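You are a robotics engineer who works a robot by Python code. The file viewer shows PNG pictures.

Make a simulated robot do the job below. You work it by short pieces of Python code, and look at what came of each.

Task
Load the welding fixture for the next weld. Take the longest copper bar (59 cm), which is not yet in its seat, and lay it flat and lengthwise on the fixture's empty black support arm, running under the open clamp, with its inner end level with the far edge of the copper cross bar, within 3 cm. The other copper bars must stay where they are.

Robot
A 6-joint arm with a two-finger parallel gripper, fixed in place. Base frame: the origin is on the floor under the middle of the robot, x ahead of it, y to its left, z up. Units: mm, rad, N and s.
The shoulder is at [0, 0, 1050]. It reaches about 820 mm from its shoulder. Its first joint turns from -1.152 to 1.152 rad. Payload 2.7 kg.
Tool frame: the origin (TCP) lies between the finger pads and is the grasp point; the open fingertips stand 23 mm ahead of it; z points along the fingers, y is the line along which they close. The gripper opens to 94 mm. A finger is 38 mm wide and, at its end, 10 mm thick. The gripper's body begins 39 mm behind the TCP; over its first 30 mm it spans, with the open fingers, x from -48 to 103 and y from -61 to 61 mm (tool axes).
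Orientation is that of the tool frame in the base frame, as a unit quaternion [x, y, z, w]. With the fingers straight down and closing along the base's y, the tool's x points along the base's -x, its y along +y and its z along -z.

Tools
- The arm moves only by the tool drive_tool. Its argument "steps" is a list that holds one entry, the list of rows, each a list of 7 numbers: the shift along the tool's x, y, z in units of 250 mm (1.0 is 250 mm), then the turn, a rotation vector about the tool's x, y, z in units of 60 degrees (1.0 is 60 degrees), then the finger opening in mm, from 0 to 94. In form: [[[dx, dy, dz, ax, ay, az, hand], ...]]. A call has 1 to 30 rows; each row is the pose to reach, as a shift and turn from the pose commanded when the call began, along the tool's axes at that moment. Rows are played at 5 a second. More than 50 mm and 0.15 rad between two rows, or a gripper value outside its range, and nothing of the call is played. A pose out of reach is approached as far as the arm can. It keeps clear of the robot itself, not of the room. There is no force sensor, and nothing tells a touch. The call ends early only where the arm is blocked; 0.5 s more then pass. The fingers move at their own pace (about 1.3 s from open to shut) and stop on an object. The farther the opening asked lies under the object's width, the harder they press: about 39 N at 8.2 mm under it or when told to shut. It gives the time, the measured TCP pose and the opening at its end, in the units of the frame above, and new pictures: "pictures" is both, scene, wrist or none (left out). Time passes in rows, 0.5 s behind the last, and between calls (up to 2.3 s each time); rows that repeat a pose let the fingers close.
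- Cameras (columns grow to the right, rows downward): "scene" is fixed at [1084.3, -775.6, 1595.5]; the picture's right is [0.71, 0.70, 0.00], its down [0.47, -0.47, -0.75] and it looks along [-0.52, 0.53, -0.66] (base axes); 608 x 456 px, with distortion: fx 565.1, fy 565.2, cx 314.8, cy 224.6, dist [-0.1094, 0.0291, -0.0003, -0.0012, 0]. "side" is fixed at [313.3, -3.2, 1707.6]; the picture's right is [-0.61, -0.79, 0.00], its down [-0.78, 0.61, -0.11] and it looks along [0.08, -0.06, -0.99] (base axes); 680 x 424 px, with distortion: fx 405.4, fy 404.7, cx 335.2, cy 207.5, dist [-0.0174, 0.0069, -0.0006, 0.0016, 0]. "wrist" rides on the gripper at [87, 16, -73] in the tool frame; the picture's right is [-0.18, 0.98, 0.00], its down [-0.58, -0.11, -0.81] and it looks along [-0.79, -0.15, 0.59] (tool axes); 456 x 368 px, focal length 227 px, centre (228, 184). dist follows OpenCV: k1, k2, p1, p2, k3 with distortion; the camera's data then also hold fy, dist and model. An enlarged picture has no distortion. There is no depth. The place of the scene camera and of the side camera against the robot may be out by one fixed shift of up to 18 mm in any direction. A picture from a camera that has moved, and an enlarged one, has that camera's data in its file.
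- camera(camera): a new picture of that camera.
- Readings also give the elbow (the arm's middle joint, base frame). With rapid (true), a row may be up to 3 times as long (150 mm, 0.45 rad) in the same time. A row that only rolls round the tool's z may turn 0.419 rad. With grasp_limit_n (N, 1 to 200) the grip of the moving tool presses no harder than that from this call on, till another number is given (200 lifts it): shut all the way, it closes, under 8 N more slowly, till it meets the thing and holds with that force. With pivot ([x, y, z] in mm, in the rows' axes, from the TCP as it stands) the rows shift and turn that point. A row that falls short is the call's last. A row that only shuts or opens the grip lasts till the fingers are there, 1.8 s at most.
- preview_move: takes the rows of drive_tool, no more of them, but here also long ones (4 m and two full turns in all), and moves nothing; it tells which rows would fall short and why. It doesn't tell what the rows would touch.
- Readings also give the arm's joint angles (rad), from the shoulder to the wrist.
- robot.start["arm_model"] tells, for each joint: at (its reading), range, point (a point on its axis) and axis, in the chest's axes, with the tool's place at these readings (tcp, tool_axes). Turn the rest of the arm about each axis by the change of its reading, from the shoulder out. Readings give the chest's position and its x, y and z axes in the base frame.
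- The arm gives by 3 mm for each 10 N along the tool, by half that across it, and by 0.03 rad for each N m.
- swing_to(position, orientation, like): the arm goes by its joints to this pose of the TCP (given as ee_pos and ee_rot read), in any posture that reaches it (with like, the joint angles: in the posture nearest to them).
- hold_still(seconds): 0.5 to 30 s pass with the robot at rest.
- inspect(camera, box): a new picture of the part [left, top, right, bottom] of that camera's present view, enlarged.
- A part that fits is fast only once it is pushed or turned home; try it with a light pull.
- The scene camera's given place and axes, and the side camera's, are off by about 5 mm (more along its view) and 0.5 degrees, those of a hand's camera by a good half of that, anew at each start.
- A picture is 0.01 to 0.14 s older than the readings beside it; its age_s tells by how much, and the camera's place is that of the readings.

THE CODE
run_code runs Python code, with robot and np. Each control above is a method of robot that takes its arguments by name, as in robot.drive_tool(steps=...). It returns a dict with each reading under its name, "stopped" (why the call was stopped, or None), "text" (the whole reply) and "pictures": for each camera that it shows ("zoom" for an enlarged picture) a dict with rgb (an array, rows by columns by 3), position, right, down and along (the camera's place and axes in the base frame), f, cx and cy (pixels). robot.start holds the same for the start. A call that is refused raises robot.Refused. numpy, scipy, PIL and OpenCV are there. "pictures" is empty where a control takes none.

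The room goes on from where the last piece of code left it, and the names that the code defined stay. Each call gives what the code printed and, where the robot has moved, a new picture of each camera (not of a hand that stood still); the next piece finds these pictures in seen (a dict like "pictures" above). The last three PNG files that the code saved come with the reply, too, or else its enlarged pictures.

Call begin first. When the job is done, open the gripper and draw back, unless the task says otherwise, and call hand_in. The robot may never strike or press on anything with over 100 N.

Request:
begin()

```text
The code runs in /workdir/runs/start0.
t: 0.0
ee_pos: [349.4, -241.2, 945.6]
ee_rot: [0.0, 1.0, 0.0, 0.0]
finger_gap: 93.9
joint angles: [0.489, 0.478, 0.0, 1.868, -0.002, 0.796, -0.487]
elbow: [152.8, -81.1, 1321.9]
chest position: [0.3, -0.9, 1051.2]
chest axes: [[1.0, 0.0, 0.0], [0.0, 1.0, 0.0], [0.0, 0.0, 1.0]]
at 0 s; pictures: scene, wrist, side
```

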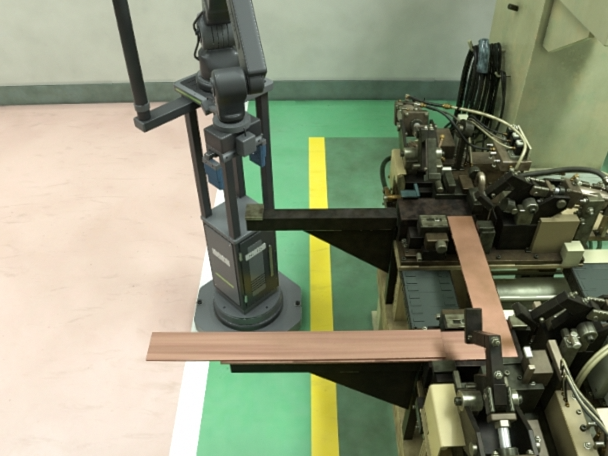

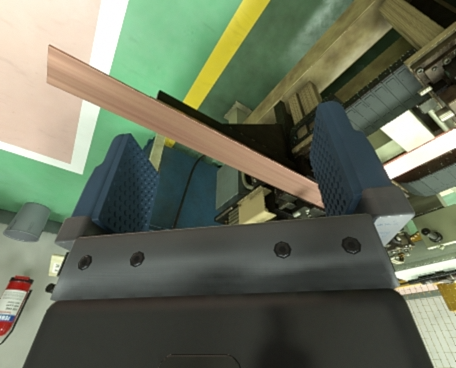

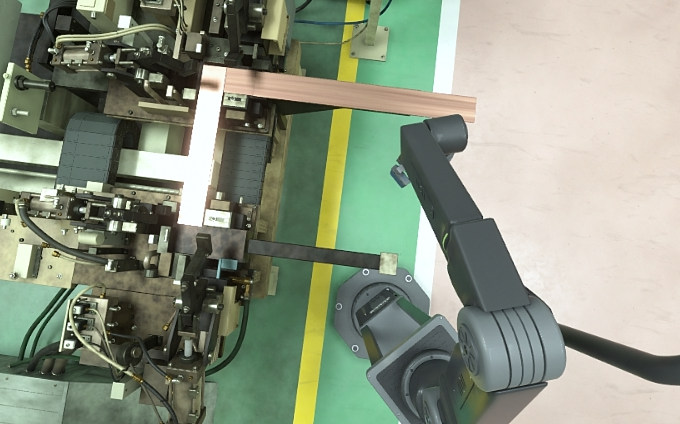

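```python
print(robot.start.keys())
print(robot.start['arm_model'])
for k,p in robot.start['pictures'].items():
    print(k,{a:(b if a!='rgb' else b.shape) for a,b in p.items()})
from PIL import Image
r=robot.inspect(camera='scene',box=[130,290,430,440])
print(r['text'])
Image.fromarray(r['pictures']['zoom']['rgb']).save('a.png')
r=robot.inspect(camera='scene',box=[380,280,600,440])
Image.fromarray(r['pictures']['zoom']['rgb']).save('b.png')
r=robot.inspect(camera='scene',box=[370,130,590,290])
Image.fromarray(r['pictures']['zoom']['rgb']).save('c.png')
print({a:(b if a!='rgb' else b.shape) for a,b in r['pictures']['zoom'].items()})
```

```text
dict_keys(['stopped', 'text', 't', 'ee_pos', 'ee_rot', 'finger_gap', 'joint angles', 'elbow', 'chest position', 'chest axes', 'pictures', 'arm_model'])
{'at': [0.48799, 0.47892, 0.0, 1.86663, -0.00157, 0.7957, -0.48642], 'range': [[-1.11701, 1.11701], [-1.46608, 2.05949], [0.0, 0.0], [0.03491, 2.56563], [-2.86234, 2.86234], [-2.00713, 2.00713], [-3.00197, 3.00197]], 'point': [[0.0, 0.0, -117.0], [0.0, 0.0, 0.0], [39.1, -20.7, 85.2], [152.4, -80.9, 271.0], [234.4, -124.4, 219.5], [349.0, -240.3, 67.4], [349.0, -240.4, 2.4]], 'axis': [[0.0, 0.0, -1.0], [0.4688, 0.8833, 0.0], [0.0, 0.0, 0.0], [0.4688, 0.8833, 0.0], [0.6312, -0.335, -0.6995], [0.4678, 0.8838, -0.0011], [-0.0002, -0.0012, -1.0]], 'slides': [False, False, False, False, False, False, False], 'tcp': [349.0, -240.5, -104.6], 'tool_axes': [[-1.0, 0.0004, 0.0002], [0.0004, 1.0, -0.0012], [-0.0002, -0.0012, -1.0]]}
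scene {'position': array([1084.3, -775.6, 1595.5]), 'right': array([0.7125, 0.7017, 0.    ]), 'down': array([ 0.4663, -0.4735, -0.7473]), 'along': array([-0.5244,  0.5324, -0.6645]), 'f': 565.1, 'cx': 314.8, 'cy': 224.6, 'fy': 565.2, 'dist': array([-0.1094,  0.0291, -0.0003, -0.0012,  0.    ]), 'model': 'radial', 'age_s': 0.069, 'rgb': (456, 608, 3)}
wrist {'position': array([ 260.9, -225. , 1018.7]), 'right': array([ 0.1847,  0.9828, -0.0014]), 'down': array([ 0.5821, -0.1083,  0.8058]), 'along': array([ 0.7918, -0.1495, -0.5921]), 'f': 227.1, 'cx': 228.0, 'cy': 184.0, 'age_s': 0.027, 'rgb': (368, 456, 3)}
side {'position': array([ 313.3,   -3.2, 1707.6]), 'right': array([-0.6148, -0.7887,  0.    ]), 'down': array([-0.7843,  0.6114, -0.1054]), 'along': array([ 0.0831, -0.0648, -0.9944]), 'f': 405.4, 'cx': 335.2, 'cy': 207.5, 'fy': 404.7, 'dist': array([-0.0174,  0.0069, -0.0006,  0.0016,  0.    ]), 'model': 'radial', 'age_s': 0.122, 'rgb': (424, 680, 3)}
1.98 times; it has an f, cx and cy of its own
{'position': array([1084.3, -775.6, 1595.5]), 'right': array([0.7125, 0.7017, 0.    ]), 'down': array([ 0.4663, -0.4735, -0.7473]), 'along': array([-0.5244,  0.5324, -0.6645]), 'f': 1503.4, 'cx': -147.2, 'cy': 267.2, 'age_s': 0.069, 'rgb': (454, 608, 3)}
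at 0 s; pictures: a.png, b.png, c.png
```

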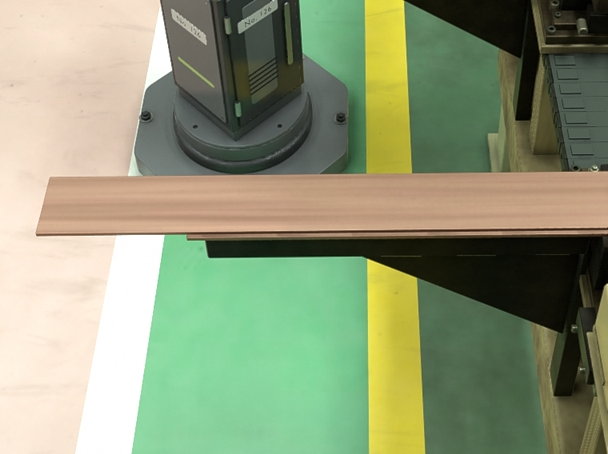

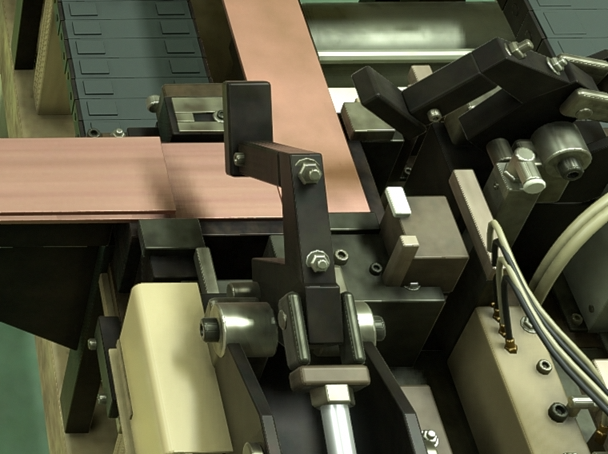

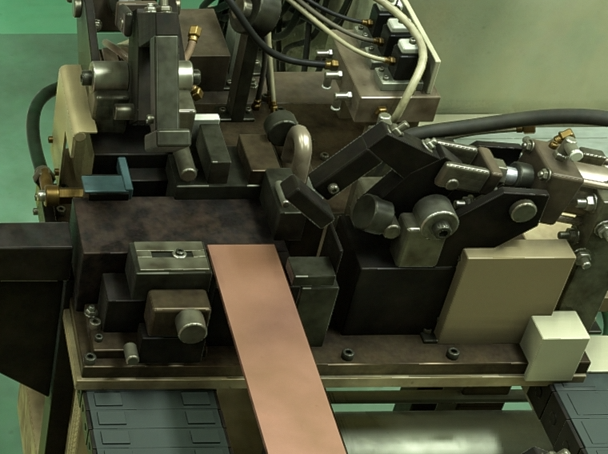

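```python
Z={}
def zoom(cam,box,name):
    r=robot.inspect(camera=cam,box=box)
    p=r['pictures']['zoom']
    Z[name]=p
    Image.fromarray(p['rgb']).save(name+'.png')
    print(name,{a:(b if a!='rgb' else b.shape) for a,b in p.items() if a in('f','cx','cy','rgb')})
    return p
zoom('side',[170,40,340,146],'s1')
zoom('side',[330,50,500,156],'s2')
zoom('side',[140,180,310,300],'s3')
```

```text
s1 {'f': 1602.0, 'cx': 659.3, 'cy': 666.7, 'rgb': (423, 680, 3)}
s2 {'f': 1609.5, 'cx': 22.7, 'cy': 628.0, 'rgb': (423, 680, 3)}
s3 {'f': 1418.4, 'cx': 728.1, 'cy': 96.7, 'rgb': (423, 680, 3)}
at 0 s; pictures: s1.png, s2.png, s3.png
```

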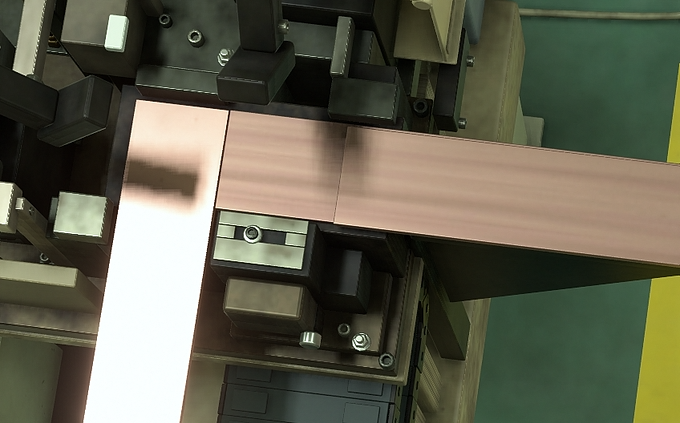

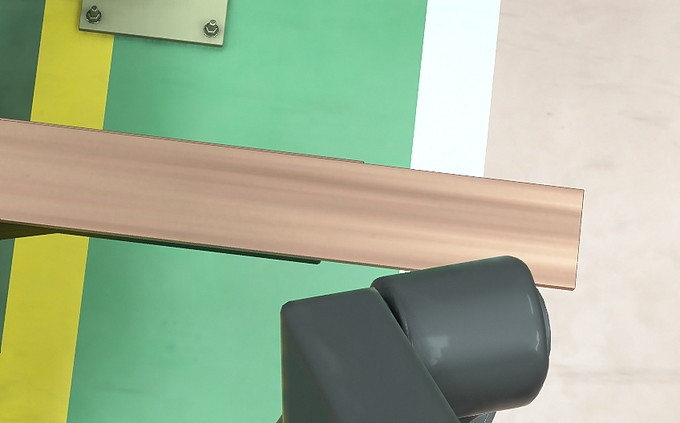

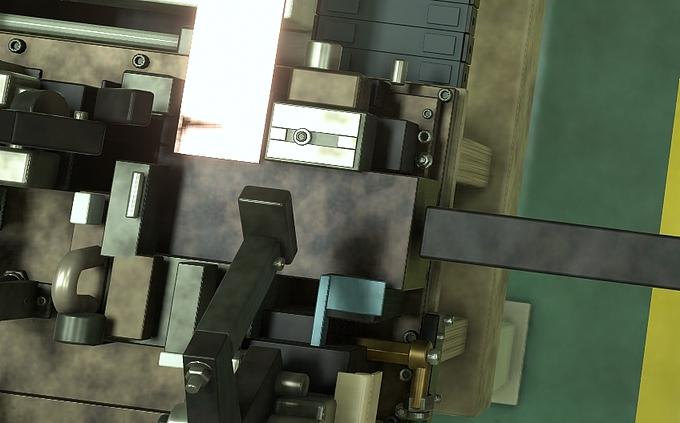

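```python
zoom('scene',[135,315,245,385],'c1')
zoom('scene',[425,305,535,375],'c2')
zoom('scene',[230,185,340,255],'c3')
```

```text
c1 {'f': 3039.4, 'cx': 984.9, 'cy': -456.8, 'rgb': (454, 608, 3)}
c2 {'f': 2986.1, 'cx': -586.8, 'cy': -394.6, 'rgb': (454, 608, 3)}
c3 {'f': 3116.6, 'cx': 468.7, 'cy': 252.5, 'rgb': (454, 608, 3)}
at 0 s; pictures: c1.png, c2.png, c3.png
```

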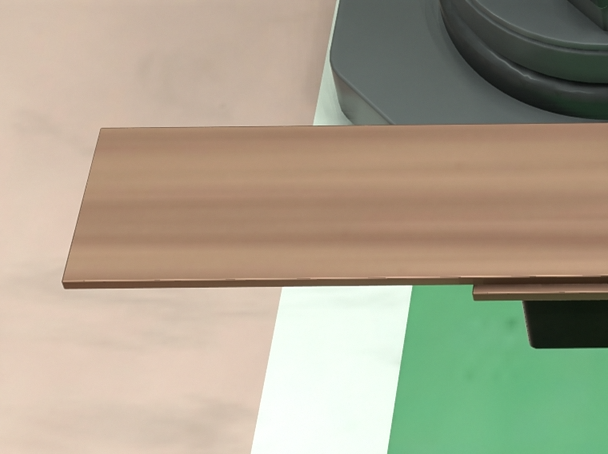

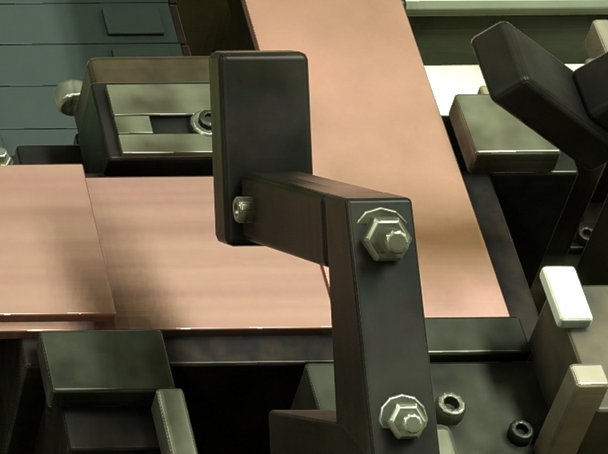

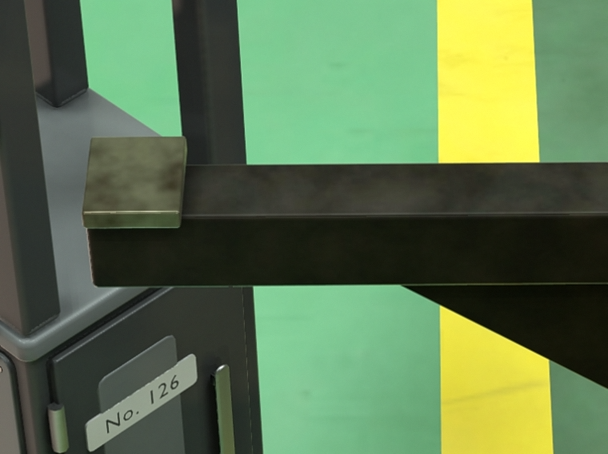

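```python
zoom('scene',[380,170,500,260],'c4')
zoom('side',[320,225,430,295],'s4')
zoom('side',[160,195,270,275],'s5')
```

```text
c4 {'f': 2804.6, 'cx': -324.1, 'cy': 275.3, 'rgb': (454, 608, 3)}
s4 {'f': 2445.0, 'cx': 99.7, 'cy': -105.9, 'rgb': (423, 680, 3)}
s5 {'f': 2130.5, 'cx': 974.6, 'cy': 65.8, 'rgb': (423, 680, 3)}
at 0 s; pictures: c4.png, s4.png, s5.png
```

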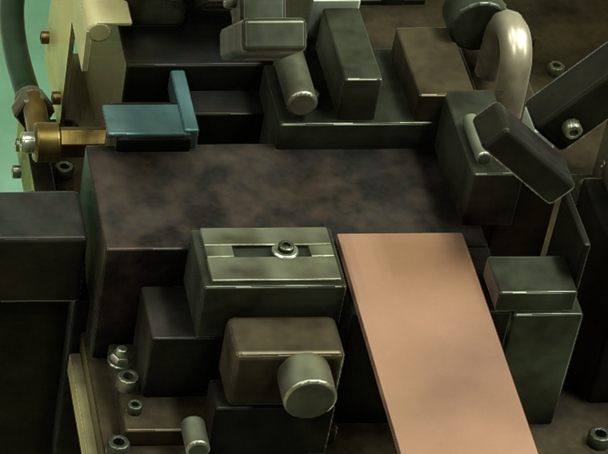

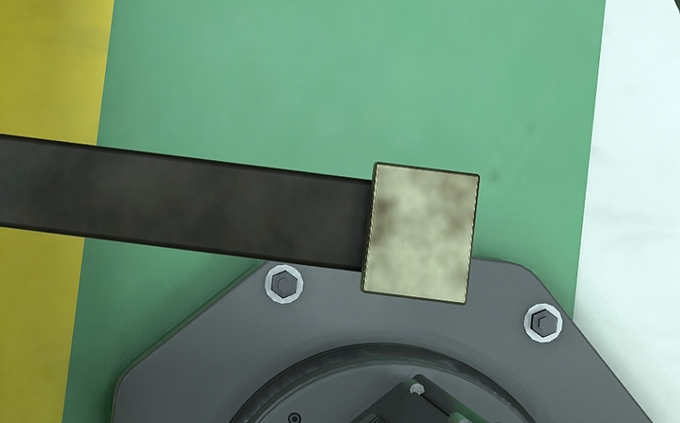

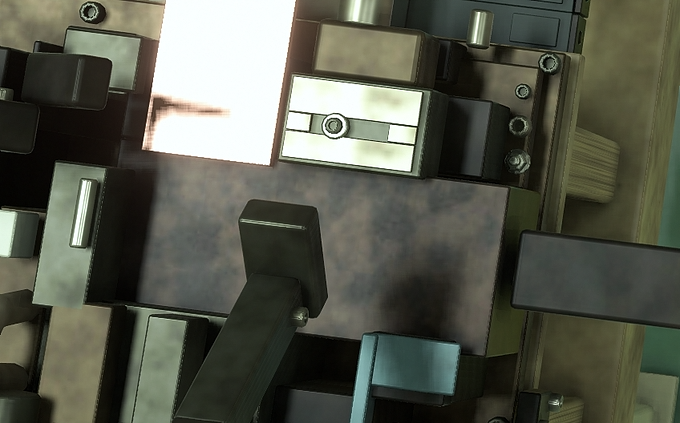

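```python
def ray(p,u,v):
    x=(u-p['cx'])/p['f']; y=(v-p['cy'])/p.get('fy',p['f'])
    if 'dist' in p:
        import cv2
        K=np.array([[p['f'],0,p['cx']],[0,p['fy'],p['cy']],[0,0,1]])
        x,y=cv2.undistortPoints(np.array([[[u,v]]],float),K,np.array(p['dist']))[0,0]
    d=x*p['right']+y*p['down']+p['along']
    return np.array(p['position'],float),d/np.linalg.norm(d)
def tri(*obs):
    A=np.zeros((3,3));b=np.zeros(3);rs=[]
    for p,u,v in obs:
        if isinstance(p,str):p=Z[p]
        o,d=ray(p,u,v);M=np.eye(3)-np.outer(d,d);A+=M;b+=M@o;rs.append((o,M))
    X=np.linalg.solve(A,b)
    return X,[round(float(np.linalg.norm(M@(X-o))),1) for o,M in rs]
def onz(p,u,v,z):
    if isinstance(p,str):p=Z[p]
    o,d=ray(p,u,v);return o+d*(z-o[2])/d[2]
def proj(p,X):
    if isinstance(p,str):p=Z[p]
    q=np.array(X,float)-p['position'];x=q@p['right']/(q@p['along']);y=q@p['down']/(q@p['along'])
    if 'dist' in p:
        k1,k2,p1,p2,k3=p['dist'];r2=x*x+y*y;s=1+k1*r2+k2*r2*r2+k3*r2**3
        x,y=x*s+2*p1*x*y+p2*(r2+2*x*x),y*s+p1*(r2+2*y*y)+2*p2*x*y
    return np.array([p['cx']+p['f']*x,p['cy']+p.get('fy',p['f'])*y])
np.set_printoptions(precision=1,suppress=True)
P={}
for n,o in dict(
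 bar_out_far=[('c1',101,128),('s2',575,290)],
 bar_out_near=[('c1',63,281),('s2',583,189)],
 bar_in_far=[('c2',83,165),('s1',334,222)],
 bar_in_near=[('c2',114,314),('s1',347,127)],
 low_out_near=[('c1',473,290),('s2',363,161)],
 cross_near_r=[('c2',509,316),('s1',137,100)],
 cross_far_l=[('c4',337,234),('s5',271,165)],
 cross_far_r=[('c4',462,233),('s5',142,150)],
 pad_a=[('c3',91,138),('s4',466,304)],
 pad_b=[('c3',186,138),('s4',362,292)],
 pad_c=[('c3',180,211),('s4',375,163)],
 pad_d=[('c3',83,211),('s4',479,175)],
 seat_a=[('c4',85,146),('s5',486,356)],
 seat_b=[('c4',104,248),('s5',508,186)],
 arm_a=[('c4',80,192),('s5',513,306)],
 arm_b=[('c4',86,236),('s5',521,231)],
 guide_a=[('c4',201,229),('s5',419,176)],
 guide_b=[('c4',329,227),('s5',279,160)],
 blue_a=[('c4',104,135),('s5',460,344)],
 blue_b=[('c4',103,105),('s5',454,397)],
).items():
    X,e=tri(*o);P[n]=X;print(n,X,e)
print(np.linalg.norm(P['bar_out_far']-P['bar_in_far']),np.linalg.norm(P['bar_out_near']-P['bar_in_near']),np.linalg.norm(P['bar_out_near']-P['bar_out_far']))
```

```text
bar_out_far [ 350.7 -501.6  668.3] [3.1, 3.1]
bar_out_near [ 400.6 -549.8  669.9] [3.1, 3.1]
bar_in_far [767.8 -84.4 672.9] [2.3, 2.3]
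bar_in_near [ 815.6 -131.5  671.7] [2.9, 2.9]
low_out_near [ 506.4 -447.3  666.6] [3.1, 3.1]
cross_near_r [918.8 -30.4 671.2] [2.1, 2.1]
cross_far_l [570.4 227.6 668.3] [3.2, 3.2]
cross_far_r [615.  272.9 668.2] [3.3, 3.3]
pad_a [164.7 -89.7 658.9] [4.3, 4.3]
pad_b [195.8 -57.9 658.4] [4.1, 4.1]
pad_c [235.1 -96.1 660.2] [4.1, 4.1]
pad_d [ 204.  -127.8  660.7] [4.1, 4.1]
seat_a [431.9 200.5 662.3] [4.0, 4.0]
seat_b [491.  142.2 663.3] [4.7, 4.7]
arm_a [445.6 178.6 651.4] [2.7, 2.7]
arm_b [471.6 152.4 653.1] [3.9, 3.9]
guide_a [521.9 174.1 674.4] [1.3, 1.3]
guide_b [568.3 221.6 675.3] [3.1, 3.1]
blue_a [442.  203.8 673.9] [5.2, 5.2]
blue_b [424.7 222.4 673.6] [3.5, 3.5]
589.9519116449977 589.2369685614816 69.32749911427386
at 0 s; pictures: none, as the robot has not moved
```

```python
from scipy.spatial.transform import Rotation as R, Slerp
from scipy.optimize import least_squares
AM=robot.start['arm_model']; CH=np.array(robot.start['chest position'])
def fk(q,pts=False):
    Rm=np.eye(3);t=np.zeros(3);out=[]
    for i in range(7):
        a=np.array(AM['axis'][i]);p=np.array(AM['point'][i])
        out.append(Rm@p+t+CH)
        if np.linalg.norm(a)<.5: continue
        Ri=R.from_rotvec(a/np.linalg.norm(a)*(q[i]-AM['at'][i])).as_matrix()
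        t=t+Rm@(p-Ri@p);Rm=Rm@Ri
    T=Rm@np.array(AM['tcp'])+t+CH
    Ro=Rm@np.array(AM['tool_axes']).T
    return (T,Ro,out) if pts else (T,Ro)
idx=[0,1,3,4,5,6]
lo=np.array([AM['range'][i][0] for i in idx]);hi=np.array([AM['range'][i][1] for i in idx])
def ik(p,Rm,q0):
    def f(x):
        q=np.zeros(7);q[idx]=x;T,Ro=fk(q)
        return np.r_[T-p,300*R.from_matrix(Ro@Rm.T).as_rotvec()]
    s=least_squares(f,np.clip(np.array(q0)[idx],lo+1e-4,hi-1e-4),bounds=(lo,hi))
    q=np.zeros(7);q[idx]=s.x
    return q,np.linalg.norm(s.fun)
U=np.array([1,1,0])/2**.5;V=np.array([-1,1,0])/2**.5;W=np.array([0,0,1.])
F=np.c_[U,V,W]
def B(u,v,z): return F@np.array([u,v,z],float)
def uvz(X): return F.T@np.array(X,float)
def frame(x,z):
    x=np.array(x,float);z=np.array(z,float);z/=np.linalg.norm(z);x=x-z*(x@z);x/=np.linalg.norm(x)
    return np.c_[x,np.cross(z,x),z]
np.set_printoptions(precision=2,suppress=True)
for n in P: print(n,uvz(P[n]))
q0=robot.start['joint angles']
for n,p,Rm,qq in [('top ctr',B(188,-637,680),frame(-U,-W),q0),('top over',B(0,-637,680),frame(-U,-W),q0),
  ('side',B(20,-612,668),frame(-U,-V),[.7,1.5,0,1,0,-1,1.5]),('side',B(20,-612,668),frame(-U,-V),[.7,1.5,0,1,0,-1,-1.5]),
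  ('side+',B(20,-612,668),frame(U,-V),[.7,1.5,0,1,0,-1,1.5]),
  ('sidepull',B(-100,-612,668),frame(-U,-V),[.7,1.5,0,1,0,-1,1.5]),
  ('bridge',B(250,-465,668),frame(-V,U),[.7,1.5,0,1,1,-1,1.5]),('bridge',B(250,-465,668),frame(-V,U),[.7,1.5,0,1,-1,-1,1.5]),
  ('topbridge',B(250,-422,675),frame(-V,-W),q0),('final',B(333,-207,675),frame(-U,-W),q0),('prefinal',B(180,-207,695),frame(-U,-W),q0)]:
    print(n,*ik(p,Rm,qq))
r=robot.camera(camera='side');sd=r['pictures']['side'];sc=robot.start['pictures']['scene']
zoom('wrist',[40,90,200,250],'w1');zoom('wrist',[280,80,440,240],'w2');zoom('scene',[180,110,290,210],'c5')
```

```text
bar_out_far [-106.69 -602.69  668.31]
bar_out_near [-105.49 -671.99  669.88]
bar_in_far [ 483.25 -602.59  672.88]
bar_in_near [ 483.74 -669.67  671.7 ]
low_out_near [  41.8  -674.43  666.6 ]
cross_near_r [ 628.19 -671.25  671.17]
cross_far_l [ 564.3  -242.43  668.27]
cross_far_r [ 627.87 -241.91  668.23]
pad_a [  53.04 -179.88  658.86]
pad_b [  97.54 -179.42  658.38]
pad_c [  98.26 -234.17  660.21]
pad_d [  53.86 -234.58  660.71]
seat_a [ 447.17 -163.64  662.34]
seat_b [ 447.68 -246.64  663.33]
arm_a [ 441.34 -188.79  651.43]
arm_b [ 441.2  -225.71  653.1 ]
guide_a [ 492.18 -245.94  674.45]
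guide_b [ 558.57 -245.18  675.3 ]
blue_a [ 456.64 -168.43  673.89]
blue_b [ 457.55 -143.1   673.57]
top ctr [ 0.42  1.78  0.    0.18 -0.01  1.12 -1.2 ] 42.56924093290054
top over [ 0.71  1.79  0.    0.18 -0.    1.14 -1.49] 19.621149113216024
side [ 0.63  1.77  0.    1.03  0.17 -1.23 -1.63] 1.866804504162585e-13
side [ 0.63  1.77  0.    1.03  0.17 -1.23 -1.63] 4.430441263976537e-13
side+ [ 0.63  1.77  0.    1.03  0.17 -1.23  1.51] 2.9551243213740825e-13
sidepull [ 0.9   1.78  0.    1.02 -0.12 -1.23 -1.53] 7.189748303510821e-12
bridge [0.63 1.84 0.   0.69 1.7  1.48 2.18] 1.7973319697394493e-13
bridge [ 0.6   1.8   0.    1.05 -1.39 -1.52 -1.28] 3.1005529369965053e-13
topbridge [ 0.15  1.28  0.    1.38  0.    0.48 -2.51] 2.5751189921871844e-13
final [-0.36  1.15  0.    1.81  0.    0.18 -0.43] 4.3170790881377723e-13
prefinal [-0.11  1.04  0.    2.25 -0.   -0.15 -0.67] 3.2031195210979624e-13
w1 {'f': 522.3, 'cx': 476.4, 'cy': 216.2, 'rgb': (368, 456, 3)}
w2 {'f': 522.3, 'cx': -68.4, 'cy': 239.2, 'rgb': (368, 456, 3)}
c5 {'f': 2539.2, 'cx': 665.3, 'cy': 520.1, 'rgb': (454, 608, 3)}
at 0 s; pictures: w1.png, w2.png, c5.png
```

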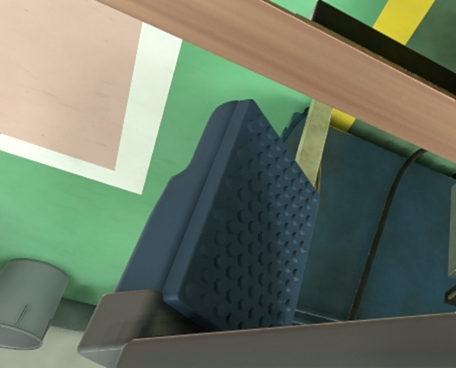

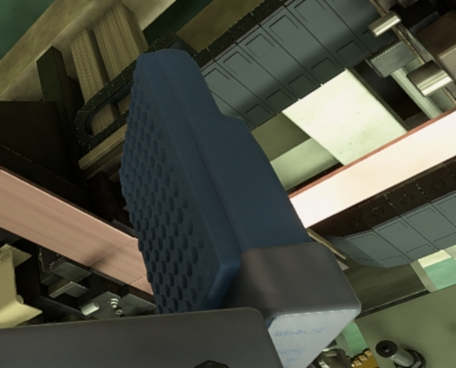

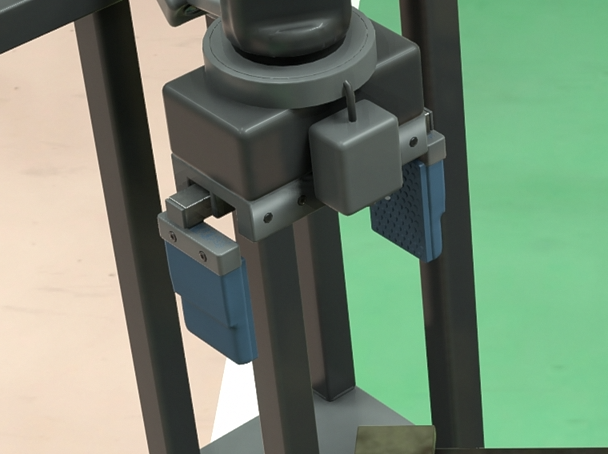

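```python
for o in [[('c4',305,20),('s5',240,220)],[('c4',305,48),('s5',248,200)],[('c4',245,48),('s5',316,207)],[('c4',235,20),('s5',309,229)]]:
    X,e=tri(*o);print(uvz(X),e)
zoom('scene',[395,110,475,200],'c6');zoom('side',[160,220,250,340],'s6');zoom('scene',[100,0,280,140],'c7')
class St: pass
S=St();S.p=np.array(robot.start['ee_pos'],float);S.R=R.from_quat(robot.start['ee_rot']).as_matrix();S.g=94;S.last=robot.start
def rows_for(poses,grips):
    rows=[]
    for (p,Rm),g in zip(poses,grips):
        d=S.R.T@(p-S.p)/250; a=R.from_matrix(S.R.T@Rm).as_rotvec()/(np.pi/3)
        rows.append([float(x) for x in np.r_[d,a,g]])
    return rows
def report(r):
    S.last=r
    mp=np.array(r['ee_pos']);mR=R.from_quat(r['ee_rot']).as_matrix();S.mp=mp;S.mR=mR
    print('t',r['t'],'meas uvz',uvz(mp),'cmd',uvz(S.p),'roterr(uvz,deg)',uvz(R.from_matrix(mR@S.R.T).as_rotvec())*57.3,'gap',r['finger_gap'],'q',r['joint angles'],'stopped',r['stopped'])
def play(poses,grips,**kw):
    r=None
    for i in range(0,len(poses),30):
        ps=poses[i:i+30];gs=grips[i:i+30]
        r=robot.drive_tool(steps=[rows_for(ps,gs)],**kw)
        S.p,S.R=ps[-1][0].copy(),ps[-1][1].copy();S.g=gs[-1]
        if r['stopped']:
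            print('STOPPED',r['text']);break
    report(r);return r
def path(p,Rm,step=25,rstep=.08,p0=None,R0=None):
    p0=S.p if p0 is None else p0;R0=S.R if R0 is None else R0
    rv=R.from_matrix(Rm@R0.T).as_rotvec()
    n=int(max(2,np.ceil(np.pi/2*max(np.linalg.norm(p-p0)/step,np.linalg.norm(rv)/rstep))))
    ss=(1-np.cos(np.pi*np.arange(1,n+1)/n))/2
    return [(p0+s*(p-p0),R.from_rotvec(rv*s).as_matrix()@R0) for s in ss]
def go(p=None,Rm=None,g=None,step=30,rstep=.1,**kw):
    p=S.p if p is None else np.array(p,float);Rm=S.R if Rm is None else Rm;g=S.g if g is None else g
    ps=path(p,Rm,step,rstep);return play(ps,[g]*len(ps),**kw)
def prev(p,Rm):
    r=robot.preview_move(steps=[rows_for([(np.array(p,float),Rm)],[S.g])]);print(r['text'])
prev(B(380,-207,900),frame(-U,-W))
```

```text
[ 535.69 -215.18  782.48] [3.1, 3.1]
[ 536.33 -224.14  772.44] [3.8, 3.8]
[ 506.56 -224.8   772.89] [3.4, 3.4]
[ 503.38 -215.    782.97] [4.9, 4.9]
c6 {'f': 2804.1, 'cx': -299.0, 'cy': 576.5, 'rgb': (454, 608, 3)}
s6 {'f': 1417.4, 'cx': 797.6, 'cy': -44.0, 'rgb': (423, 680, 3)}
c7 {'f': 1748.4, 'cx': 700.4, 'cy': 716.8, 'rgb': (454, 608, 3)}
every row is in reach
at 0 s; pictures: scene, wrist, side, c6.png, s6.png, c7.png
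```

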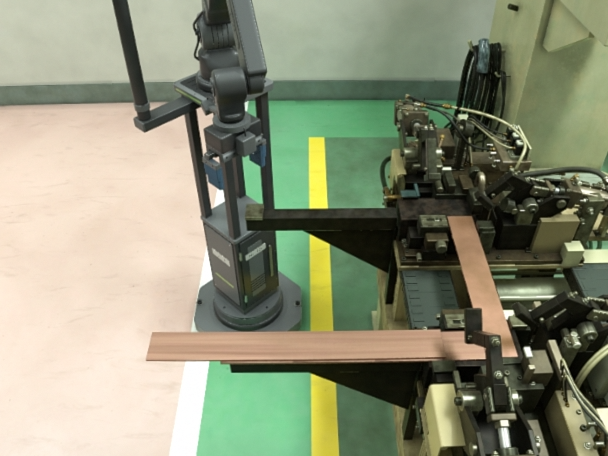

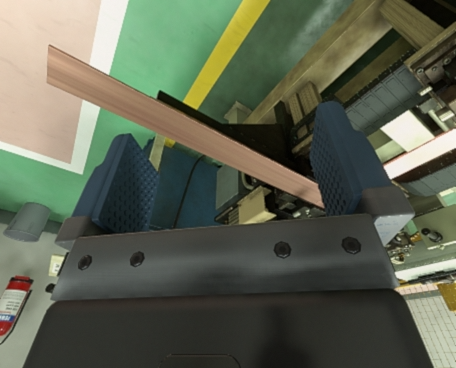

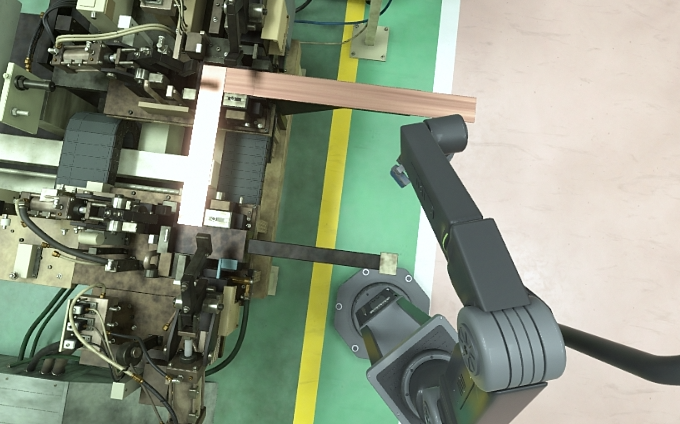

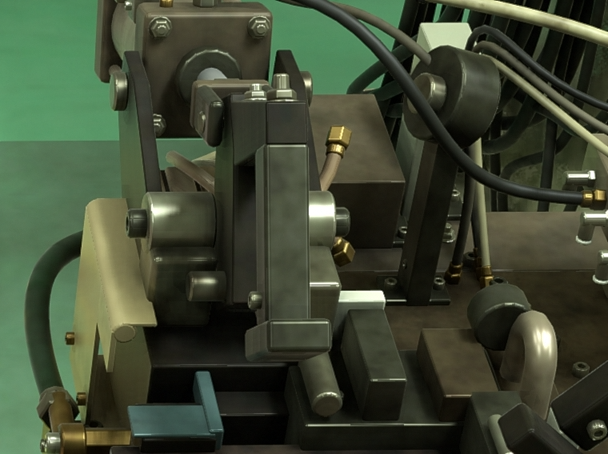

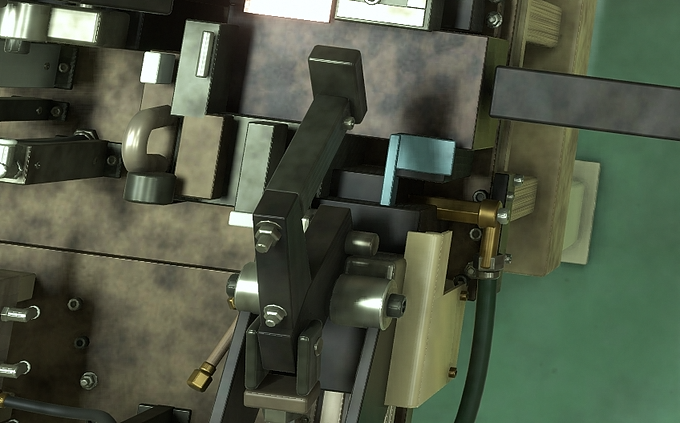

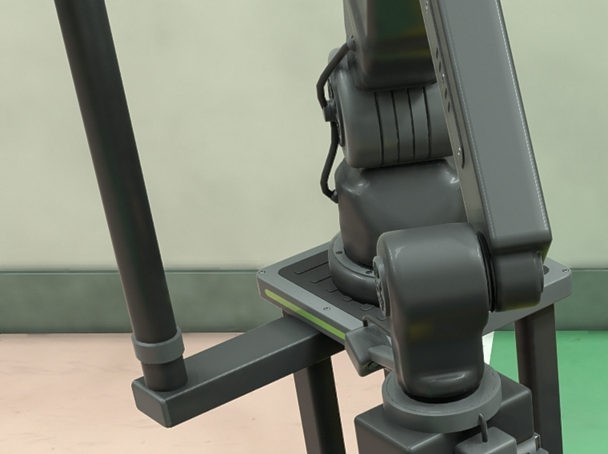

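```python
go(B(340,-225,850),frame(-U,-W))
def wshot(name):
    p=robot.camera(camera='wrist')['pictures']['wrist'];Z[name]=p;return p
wshot('wA')
zoom('wrist',[130,60,330,220],'wA1')
```

```text
t 4.2 meas uvz [ 339.69 -223.59  848.3 ] cmd [ 340. -225.  850.] roterr(uvz,deg) [-0.06  0.15 -0.23] gap 93.9 q [-0.325, 0.667, 0.0, 1.953, -0.007, 0.524, -0.452] stopped None
wA1 {'f': 517.8, 'cx': 223.4, 'cy': 284.3, 'rgb': (368, 456, 3)}
at 4 s; pictures: scene, wrist, side, wA1.png
```

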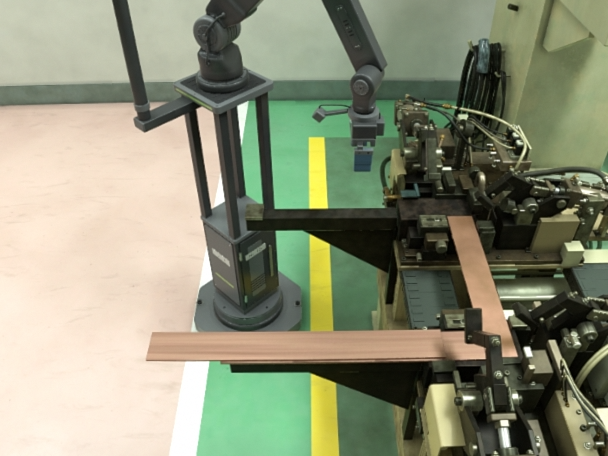

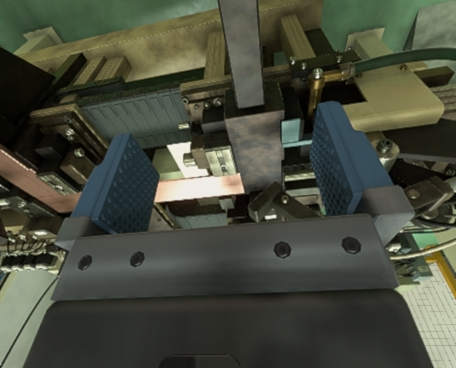

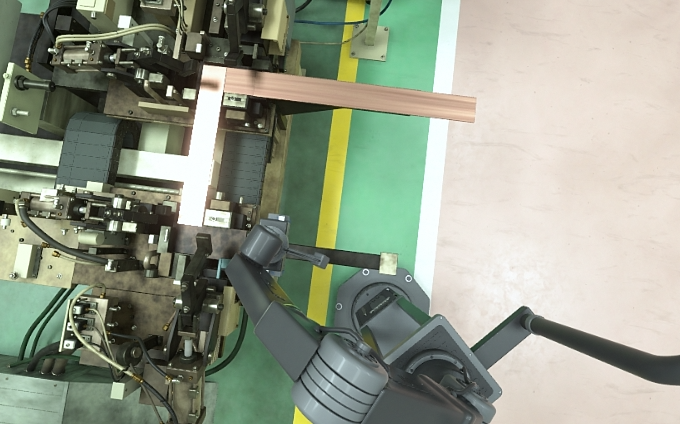

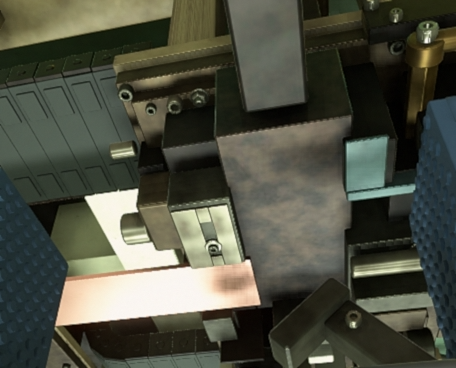

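```python
zoom('wrist',[190,95,320,200],'wA2')
go(B(370,-215,745),frame(-U,B(0.35,0,-1)*np.array([1,1,1])*1.0 if False else -W))
wshot('wB')
zoom('wrist',[160,140,320,260],'wB1')
go(B(340,-330,800),frame(-U,-W))
wshot('wC')
zoom('wrist',[240,100,370,205],'wC1')
```

```text
wA2 {'f': 795.9, 'cx': 133.4, 'cy': 311.9, 'rgb': (368, 456, 3)}
t 5.8 meas uvz [ 370.24 -213.69  744.4 ] cmd [ 370. -215.  745.] roterr(uvz,deg) [-0.06  0.15 -0.23] gap 93.9 q [-0.377, 0.984, 0.0, 1.782, -0.009, 0.377, -0.396] stopped None
wB1 {'f': 647.2, 'cx': 193.8, 'cy': 138.4, 'rgb': (368, 456, 3)}
t 7.6 meas uvz [ 340.4  -329.94  800.4 ] cmd [ 340. -330.  800.] roterr(uvz,deg) [-0.06  0.15 -0.23] gap 93.9 q [-0.12, 0.915, 0.0, 1.639, -0.005, 0.59, -0.656] stopped None
wC1 {'f': 795.9, 'cx': -41.9, 'cy': 294.4, 'rgb': (368, 456, 3)}
at 8 s; pictures: scene, wrist, side, wA2.png, wB1.png, wC1.png
```

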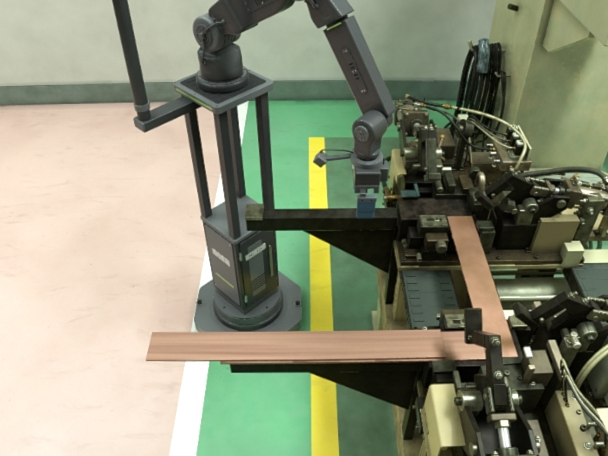

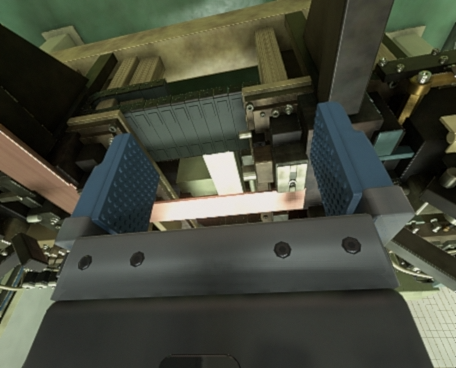

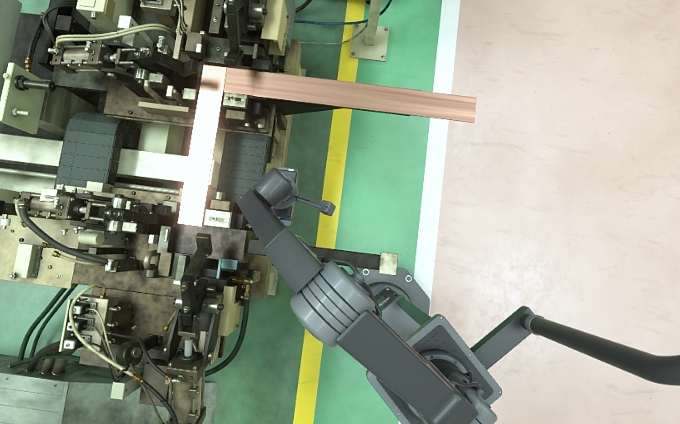

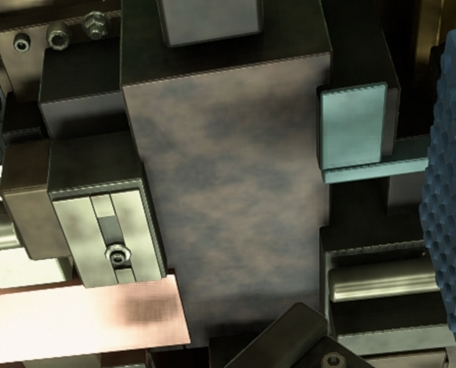

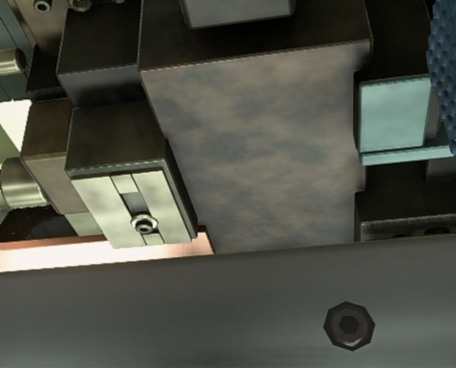

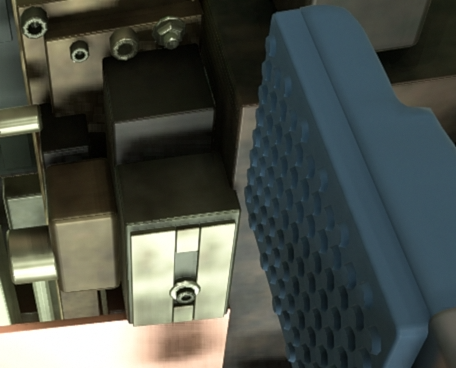

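```python
obs=dict(
 seat_b=[('wA2',123,86),('wB1',140,70),('wC1',242,106)],
 seat_a=[('wA2',330,52),('wB1',370,39)],
 cross_l=[('wA2',175,275),('wB1',207,232),('wC1',227,316)],
 guide_plate_a=[('wA2',139,189),('wB1',163,170),('wC1',235,222)],
 guide_plate_b=[('wA2',54,201),('wB1',73,179),('wC1',131,234)],
 bolt=[('wA2',118,257),('wB1',144,226),('wC1',185,295)],
 blue_a=[('wA2',320,91),('wB1',360,84)],
 arm_b=[('wA2',168,46),('wB1',191,28)],
 arm_a=[('wA2',262,31),('wB1',294,14)],
)
for n,o in obs.items():
    X,e=tri(*o);print(n,uvz(X),e,uvz(P[n]) if n in P else '')
print('cross_r', uvz(onz('wA2',190,343,668)),uvz(onz('wA2',175,275,668)))
print('bolt fixed',uvz(tri(('c4',286,246),('s5',335,126))[0]))
```

```text
seat_b [ 451.8  -250.28  657.32] [0.6, 0.3, 0.9] [ 447.68 -246.64  663.33]
seat_a [ 452.22 -168.07  656.78] [0.1, 0.1] [ 447.17 -163.64  662.34]
cross_l [ 572.64 -246.75  661.25] [0.7, 0.5, 1.2] 
guide_plate_a [ 496.05 -251.69  671.91] [0.4, 0.4, 0.8] 
guide_plate_b [ 497.19 -290.54  670.88] [0.5, 0.4, 0.9] 
bolt [ 535.61 -269.37  674.92] [0.5, 0.2, 0.5] 
blue_a [ 458.54 -173.68  671.18] [0.1, 0.1] [ 456.64 -168.43  673.89]
arm_b [ 444.83 -230.24  646.81] [0.1, 0.1] [ 441.2  -225.71  653.1 ]
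arm_a [ 444.37 -193.    647.53] [0.1, 0.1] [ 441.34 -188.79  651.43]
cross_r [ 625.4 -246.3  668. ] [ 563.34 -245.69  668.  ]
bolt fixed [ 532.88 -264.68  679.68]
at 8 s; pictures: none, as the robot has not moved
```

```python
SH=B(4,-4.3,-5)
Rs=frame(-U,-V)
def checkpath(ps,q):
    for p,Rm in ps:
        q,e=ik(p,Rm,q)
        if e>0.5: print('short',uvz(p),e)
    return q
go(B(100,-450,820),frame(-U,-W))
ps=path(B(0,-530,740),Rs)
q=S.last['joint angles']
for p,Rm in ps[::3]+ps[-1:]:
    q,e=ik(p,Rm,q);print(uvz(p),q,round(e,2))
prev(B(0,-530,740),Rs)
```

```text
t 11.0 meas uvz [ 100.27 -451.28  818.8 ] cmd [ 100. -450.  820.] roterr(uvz,deg) [ 0.04  0.11 -0.23] gap 93.9 q [0.461, 0.843, 0.0, 1.712, -0.002, 0.586, -1.241] stopped None
[  99.74 -450.21  819.79] [ 0.46  0.84  0.    1.72 -0.    0.58 -1.24] 0.0
[  95.95 -453.24  816.76] [ 0.46  0.83  0.    1.76 -0.04  0.49 -1.21] 0.0
[  87.94 -459.65  810.35] [ 0.47  0.83  0.    1.85 -0.2   0.29 -1.07] 0.0
[  76.45 -468.84  801.16] [ 0.69  0.83  0.    1.99 -2.5   0.06  1.01] 0.0
[  62.53 -479.97  790.03] [ 0.71  0.88  0.    1.98 -2.86  0.31  1.37] 14.77
[  47.47 -492.03  777.97] [ 0.7   0.98  0.    1.99 -2.86  0.64  1.41] 34.73
[  32.63 -503.89  766.11] [ 0.69  1.11  0.    1.96 -2.86  0.98  1.46] 50.26
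[  19.39 -514.48  755.52] [ 0.69  1.24  0.    1.88 -2.86  1.25  1.51] 60.77
[   8.96 -522.83  747.17] [ 0.7   1.36  0.    1.79 -2.86  1.43  1.54] 67.42
[   2.29 -528.17  741.83] [ 0.71  1.43  0.    1.72 -2.86  1.54  1.56] 71.14
[  -0. -530.  740.] [ 0.72  1.46  0.    1.69 -2.86  1.57  1.57] 72.35
[  -0. -530.  740.] [ 0.72  1.46  0.    1.69 -2.86  1.57  1.57] 72.35
would fall short: row 1 (row 1: the arm can't take that pose from this posture; short by 123.0 mm and 1.274 rad; another posture of the arm reaches the last pose)
at 11 s; pictures: scene, wrist, side
```

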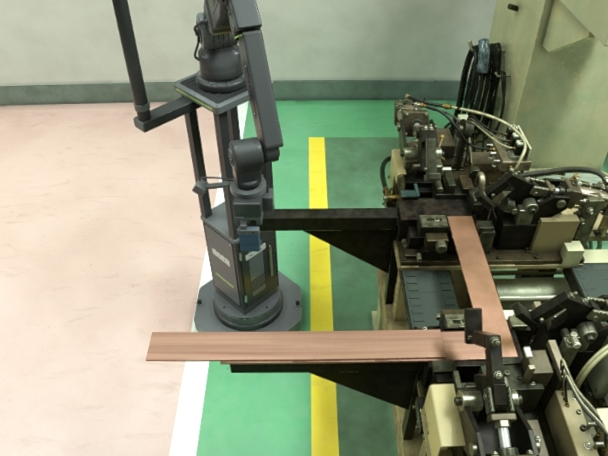

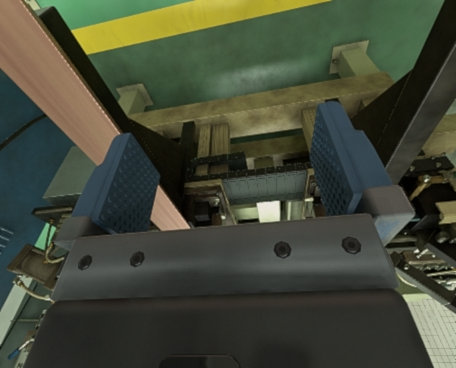

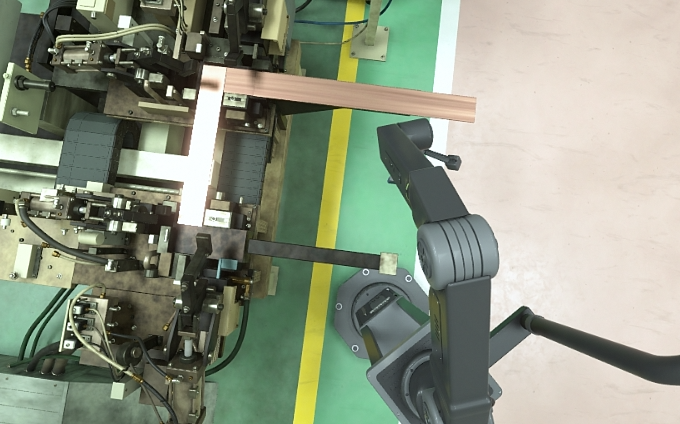

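```python
tp=B(0,-520,790)
qt,e=ik(tp,Rs,[.63,1.4,0,1.6,0.1,-1.3,-1.6]);print(qt,e)
qa=np.array(S.last['joint angles'])
for s in np.linspace(0,1,7):
    T,Ro,pts=fk(qa+s*(qt-qa),True);print(uvz(T),uvz(pts[5]))
def swing(p,Rm,like):
    r=robot.swing_to(position=[float(x) for x in p],orientation=[float(x) for x in R.from_matrix(Rm).as_quat()],like=[float(x) for x in like])
    S.p=np.array(p,float);S.R=Rm.copy();report(r);return r
swing(tp,Rs,qt)
```

```text
[ 0.65  1.3   0.    1.82  0.14 -1.55 -1.57] 4.937859462792081e-11
[  99.46 -450.98  820.21] [  99.59 -450.81  992.21]
[  96.12 -484.94  787.57] [  82.37 -442.48  953.68]
[  86.38 -513.73  767.82] [  64.94 -430.39  916.74]
[  70.29 -534.18  760.04] [  47.66 -414.69  881.67]
[  48.99 -543.37  762.64] [  30.87 -395.56  848.7 ]
[  24.64 -539.07  773.48] [  14.88 -373.24  818.08]
[   0. -520.  790.] [  -0.01 -348.    790.01]
t 14.4 meas uvz [  -0.   -519.58  790.7 ] cmd [  -0. -520.  790.] roterr(uvz,deg) [-0.   -0.    0.08] gap 93.9 q [0.648, 1.295, 0.0, 1.824, 0.134, -1.548, -1.573] stopped None
at 14 s; pictures: scene, wrist, side
```

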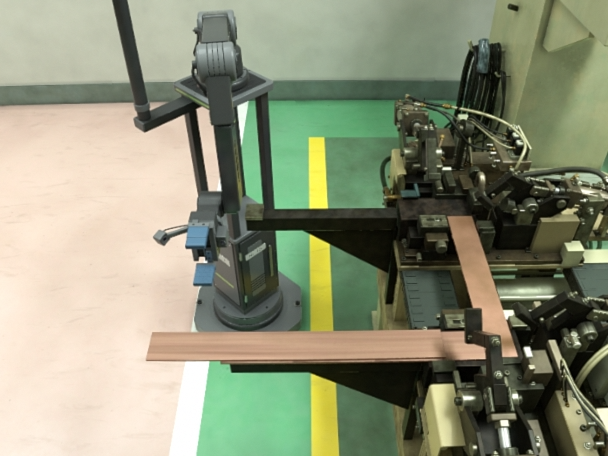

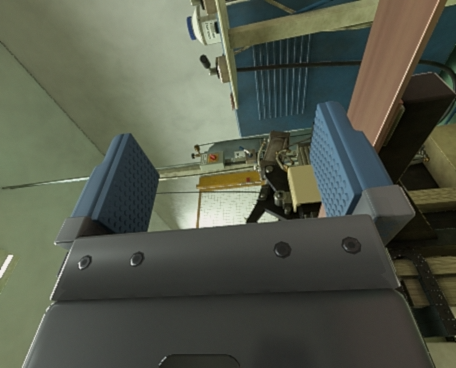

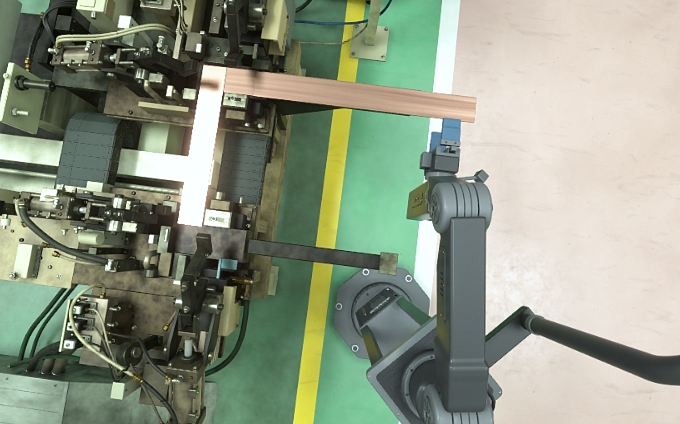

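```python
go(B(0,-530,720),Rs)
wshot('wD');zoom('wrist',[220,0,380,130],'wD1')
go(B(0,-530,663),Rs)
wshot('wE');zoom('wrist',[130,0,290,130],'wE1');zoom('wrist',[150,20,230,85],'wE2')
```

```text
t 15.6 meas uvz [  -0.49 -529.13  720.6 ] cmd [  -0. -530.  720.] roterr(uvz,deg) [-0.03 -0.07  0.15] gap 93.9 q [0.651, 1.513, 0.0, 1.592, 0.131, -1.534, -1.574] stopped None
wD1 {'f': 642.8, 'cx': 24.2, 'cy': 520.9, 'rgb': (368, 456, 3)}
t 16.6 meas uvz [   0.14 -529.34  663.5 ] cmd [  -0. -530.  663.] roterr(uvz,deg) [-0.03 -0.07  0.15] gap 93.9 q [0.651, 1.698, 0.0, 1.388, 0.133, -1.517, -1.578] stopped None
wE1 {'f': 642.8, 'cx': 279.0, 'cy': 520.9, 'rgb': (368, 456, 3)}
wE2 {'f': 1285.7, 'cx': 443.1, 'cy': 928.5, 'rgb': (368, 456, 3)}
at 17 s; pictures: scene, wrist, side, wD1.png, wE1.png, wE2.png
```

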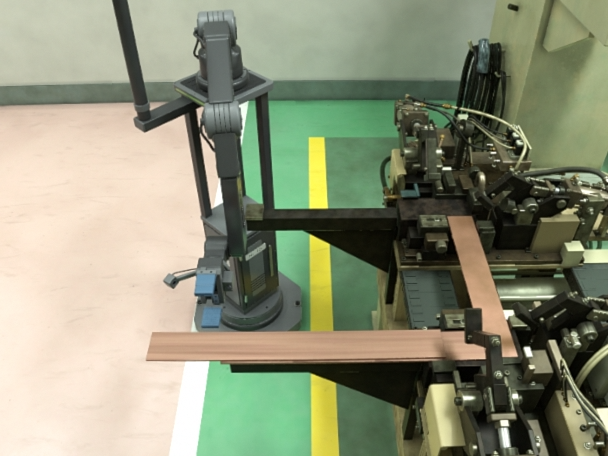

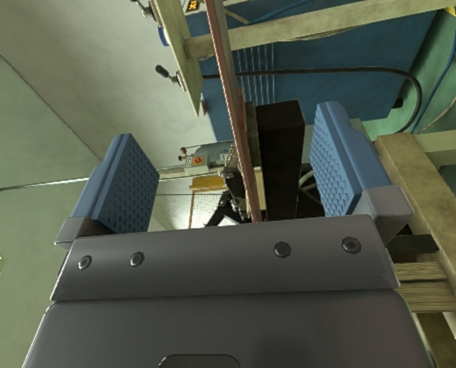

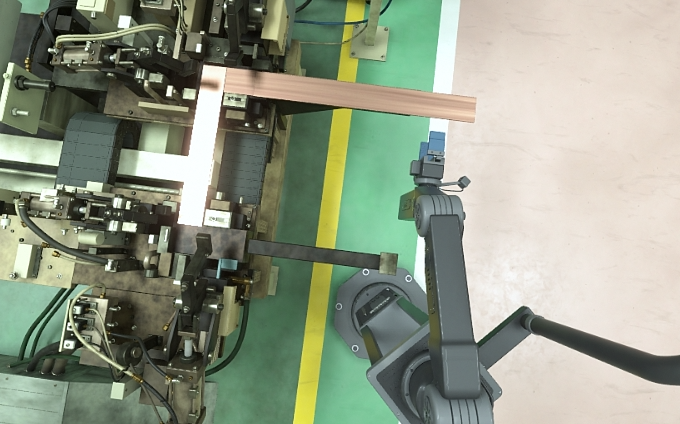

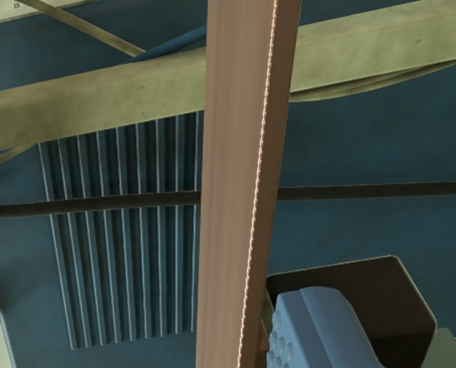

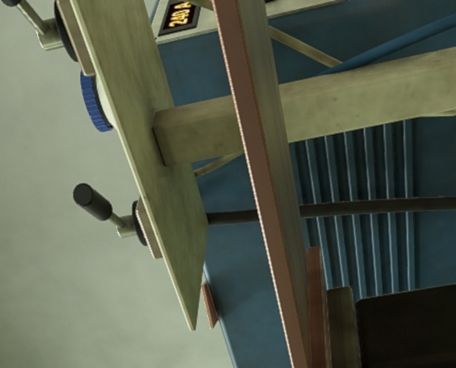

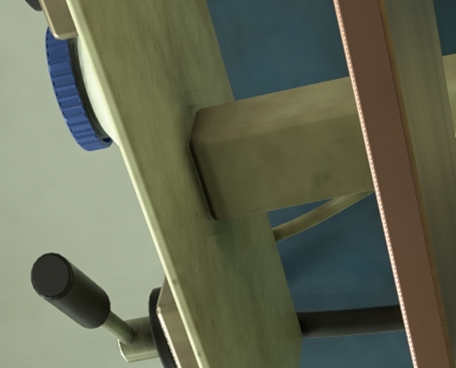

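```python
def plane(n,a,b):
    o,d1=ray(Z[n],*a);_,d2=ray(Z[n],*b);nn=np.cross(d1,d2);nn/=np.linalg.norm(nn);return nn,nn@o
def edge(p1,p2,us=(0,40)):
    out=[]
    for u in us:
        X=np.linalg.solve(np.array([p1[0],p2[0],U]),[p1[1],p2[1],u]);out.append(uvz(X))
    return out
print('top near',edge(plane('wD1',(277,0),(241,366)),plane('wE1',(213,0),(289,366))))
print('bot near',edge(plane('wD1',(301,0),(262,330)),plane('wE1',(235,0),(304,366))))
print('far top/bot mix',edge(plane('wD1',(207,0),(196,366)),plane('wE1',(264,0),(308,250))))
def onv(p,u,v,val,ax=V):
    if isinstance(p,str):p=Z[p]
    o,d=ray(p,u,v);return uvz(o+d*(val-o@ax)/(d@ax))
print('lower end far',onv('wE1',309,247,-678),onv('wE1',320,247,-678))
zoom('wrist',[220,75,300,140],'wE3');zoom('side',[380,70,490,170],'s7')
```

```text
top near [array([   0.  , -603.27,  666.29]), array([  40.  , -601.47,  666.52])]
bot near [array([  -0.  , -602.27,  662.01]), array([  40.  , -600.32,  662.13])]
far top/bot mix [array([   0.  , -696.92,  662.66]), array([  40.  , -698.41,  662.28])]
lower end far [  44.47 -678.    660.19] [  45.22 -678.    656.2 ]
wE3 {'f': 1285.7, 'cx': 46.8, 'cy': 617.1, 'rgb': (368, 456, 3)}
s7 {'f': 1708.7, 'cx': -81.2, 'cy': 581.4, 'rgb': (423, 680, 3)}
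at 17 s; pictures: wE3.png, s7.png
```

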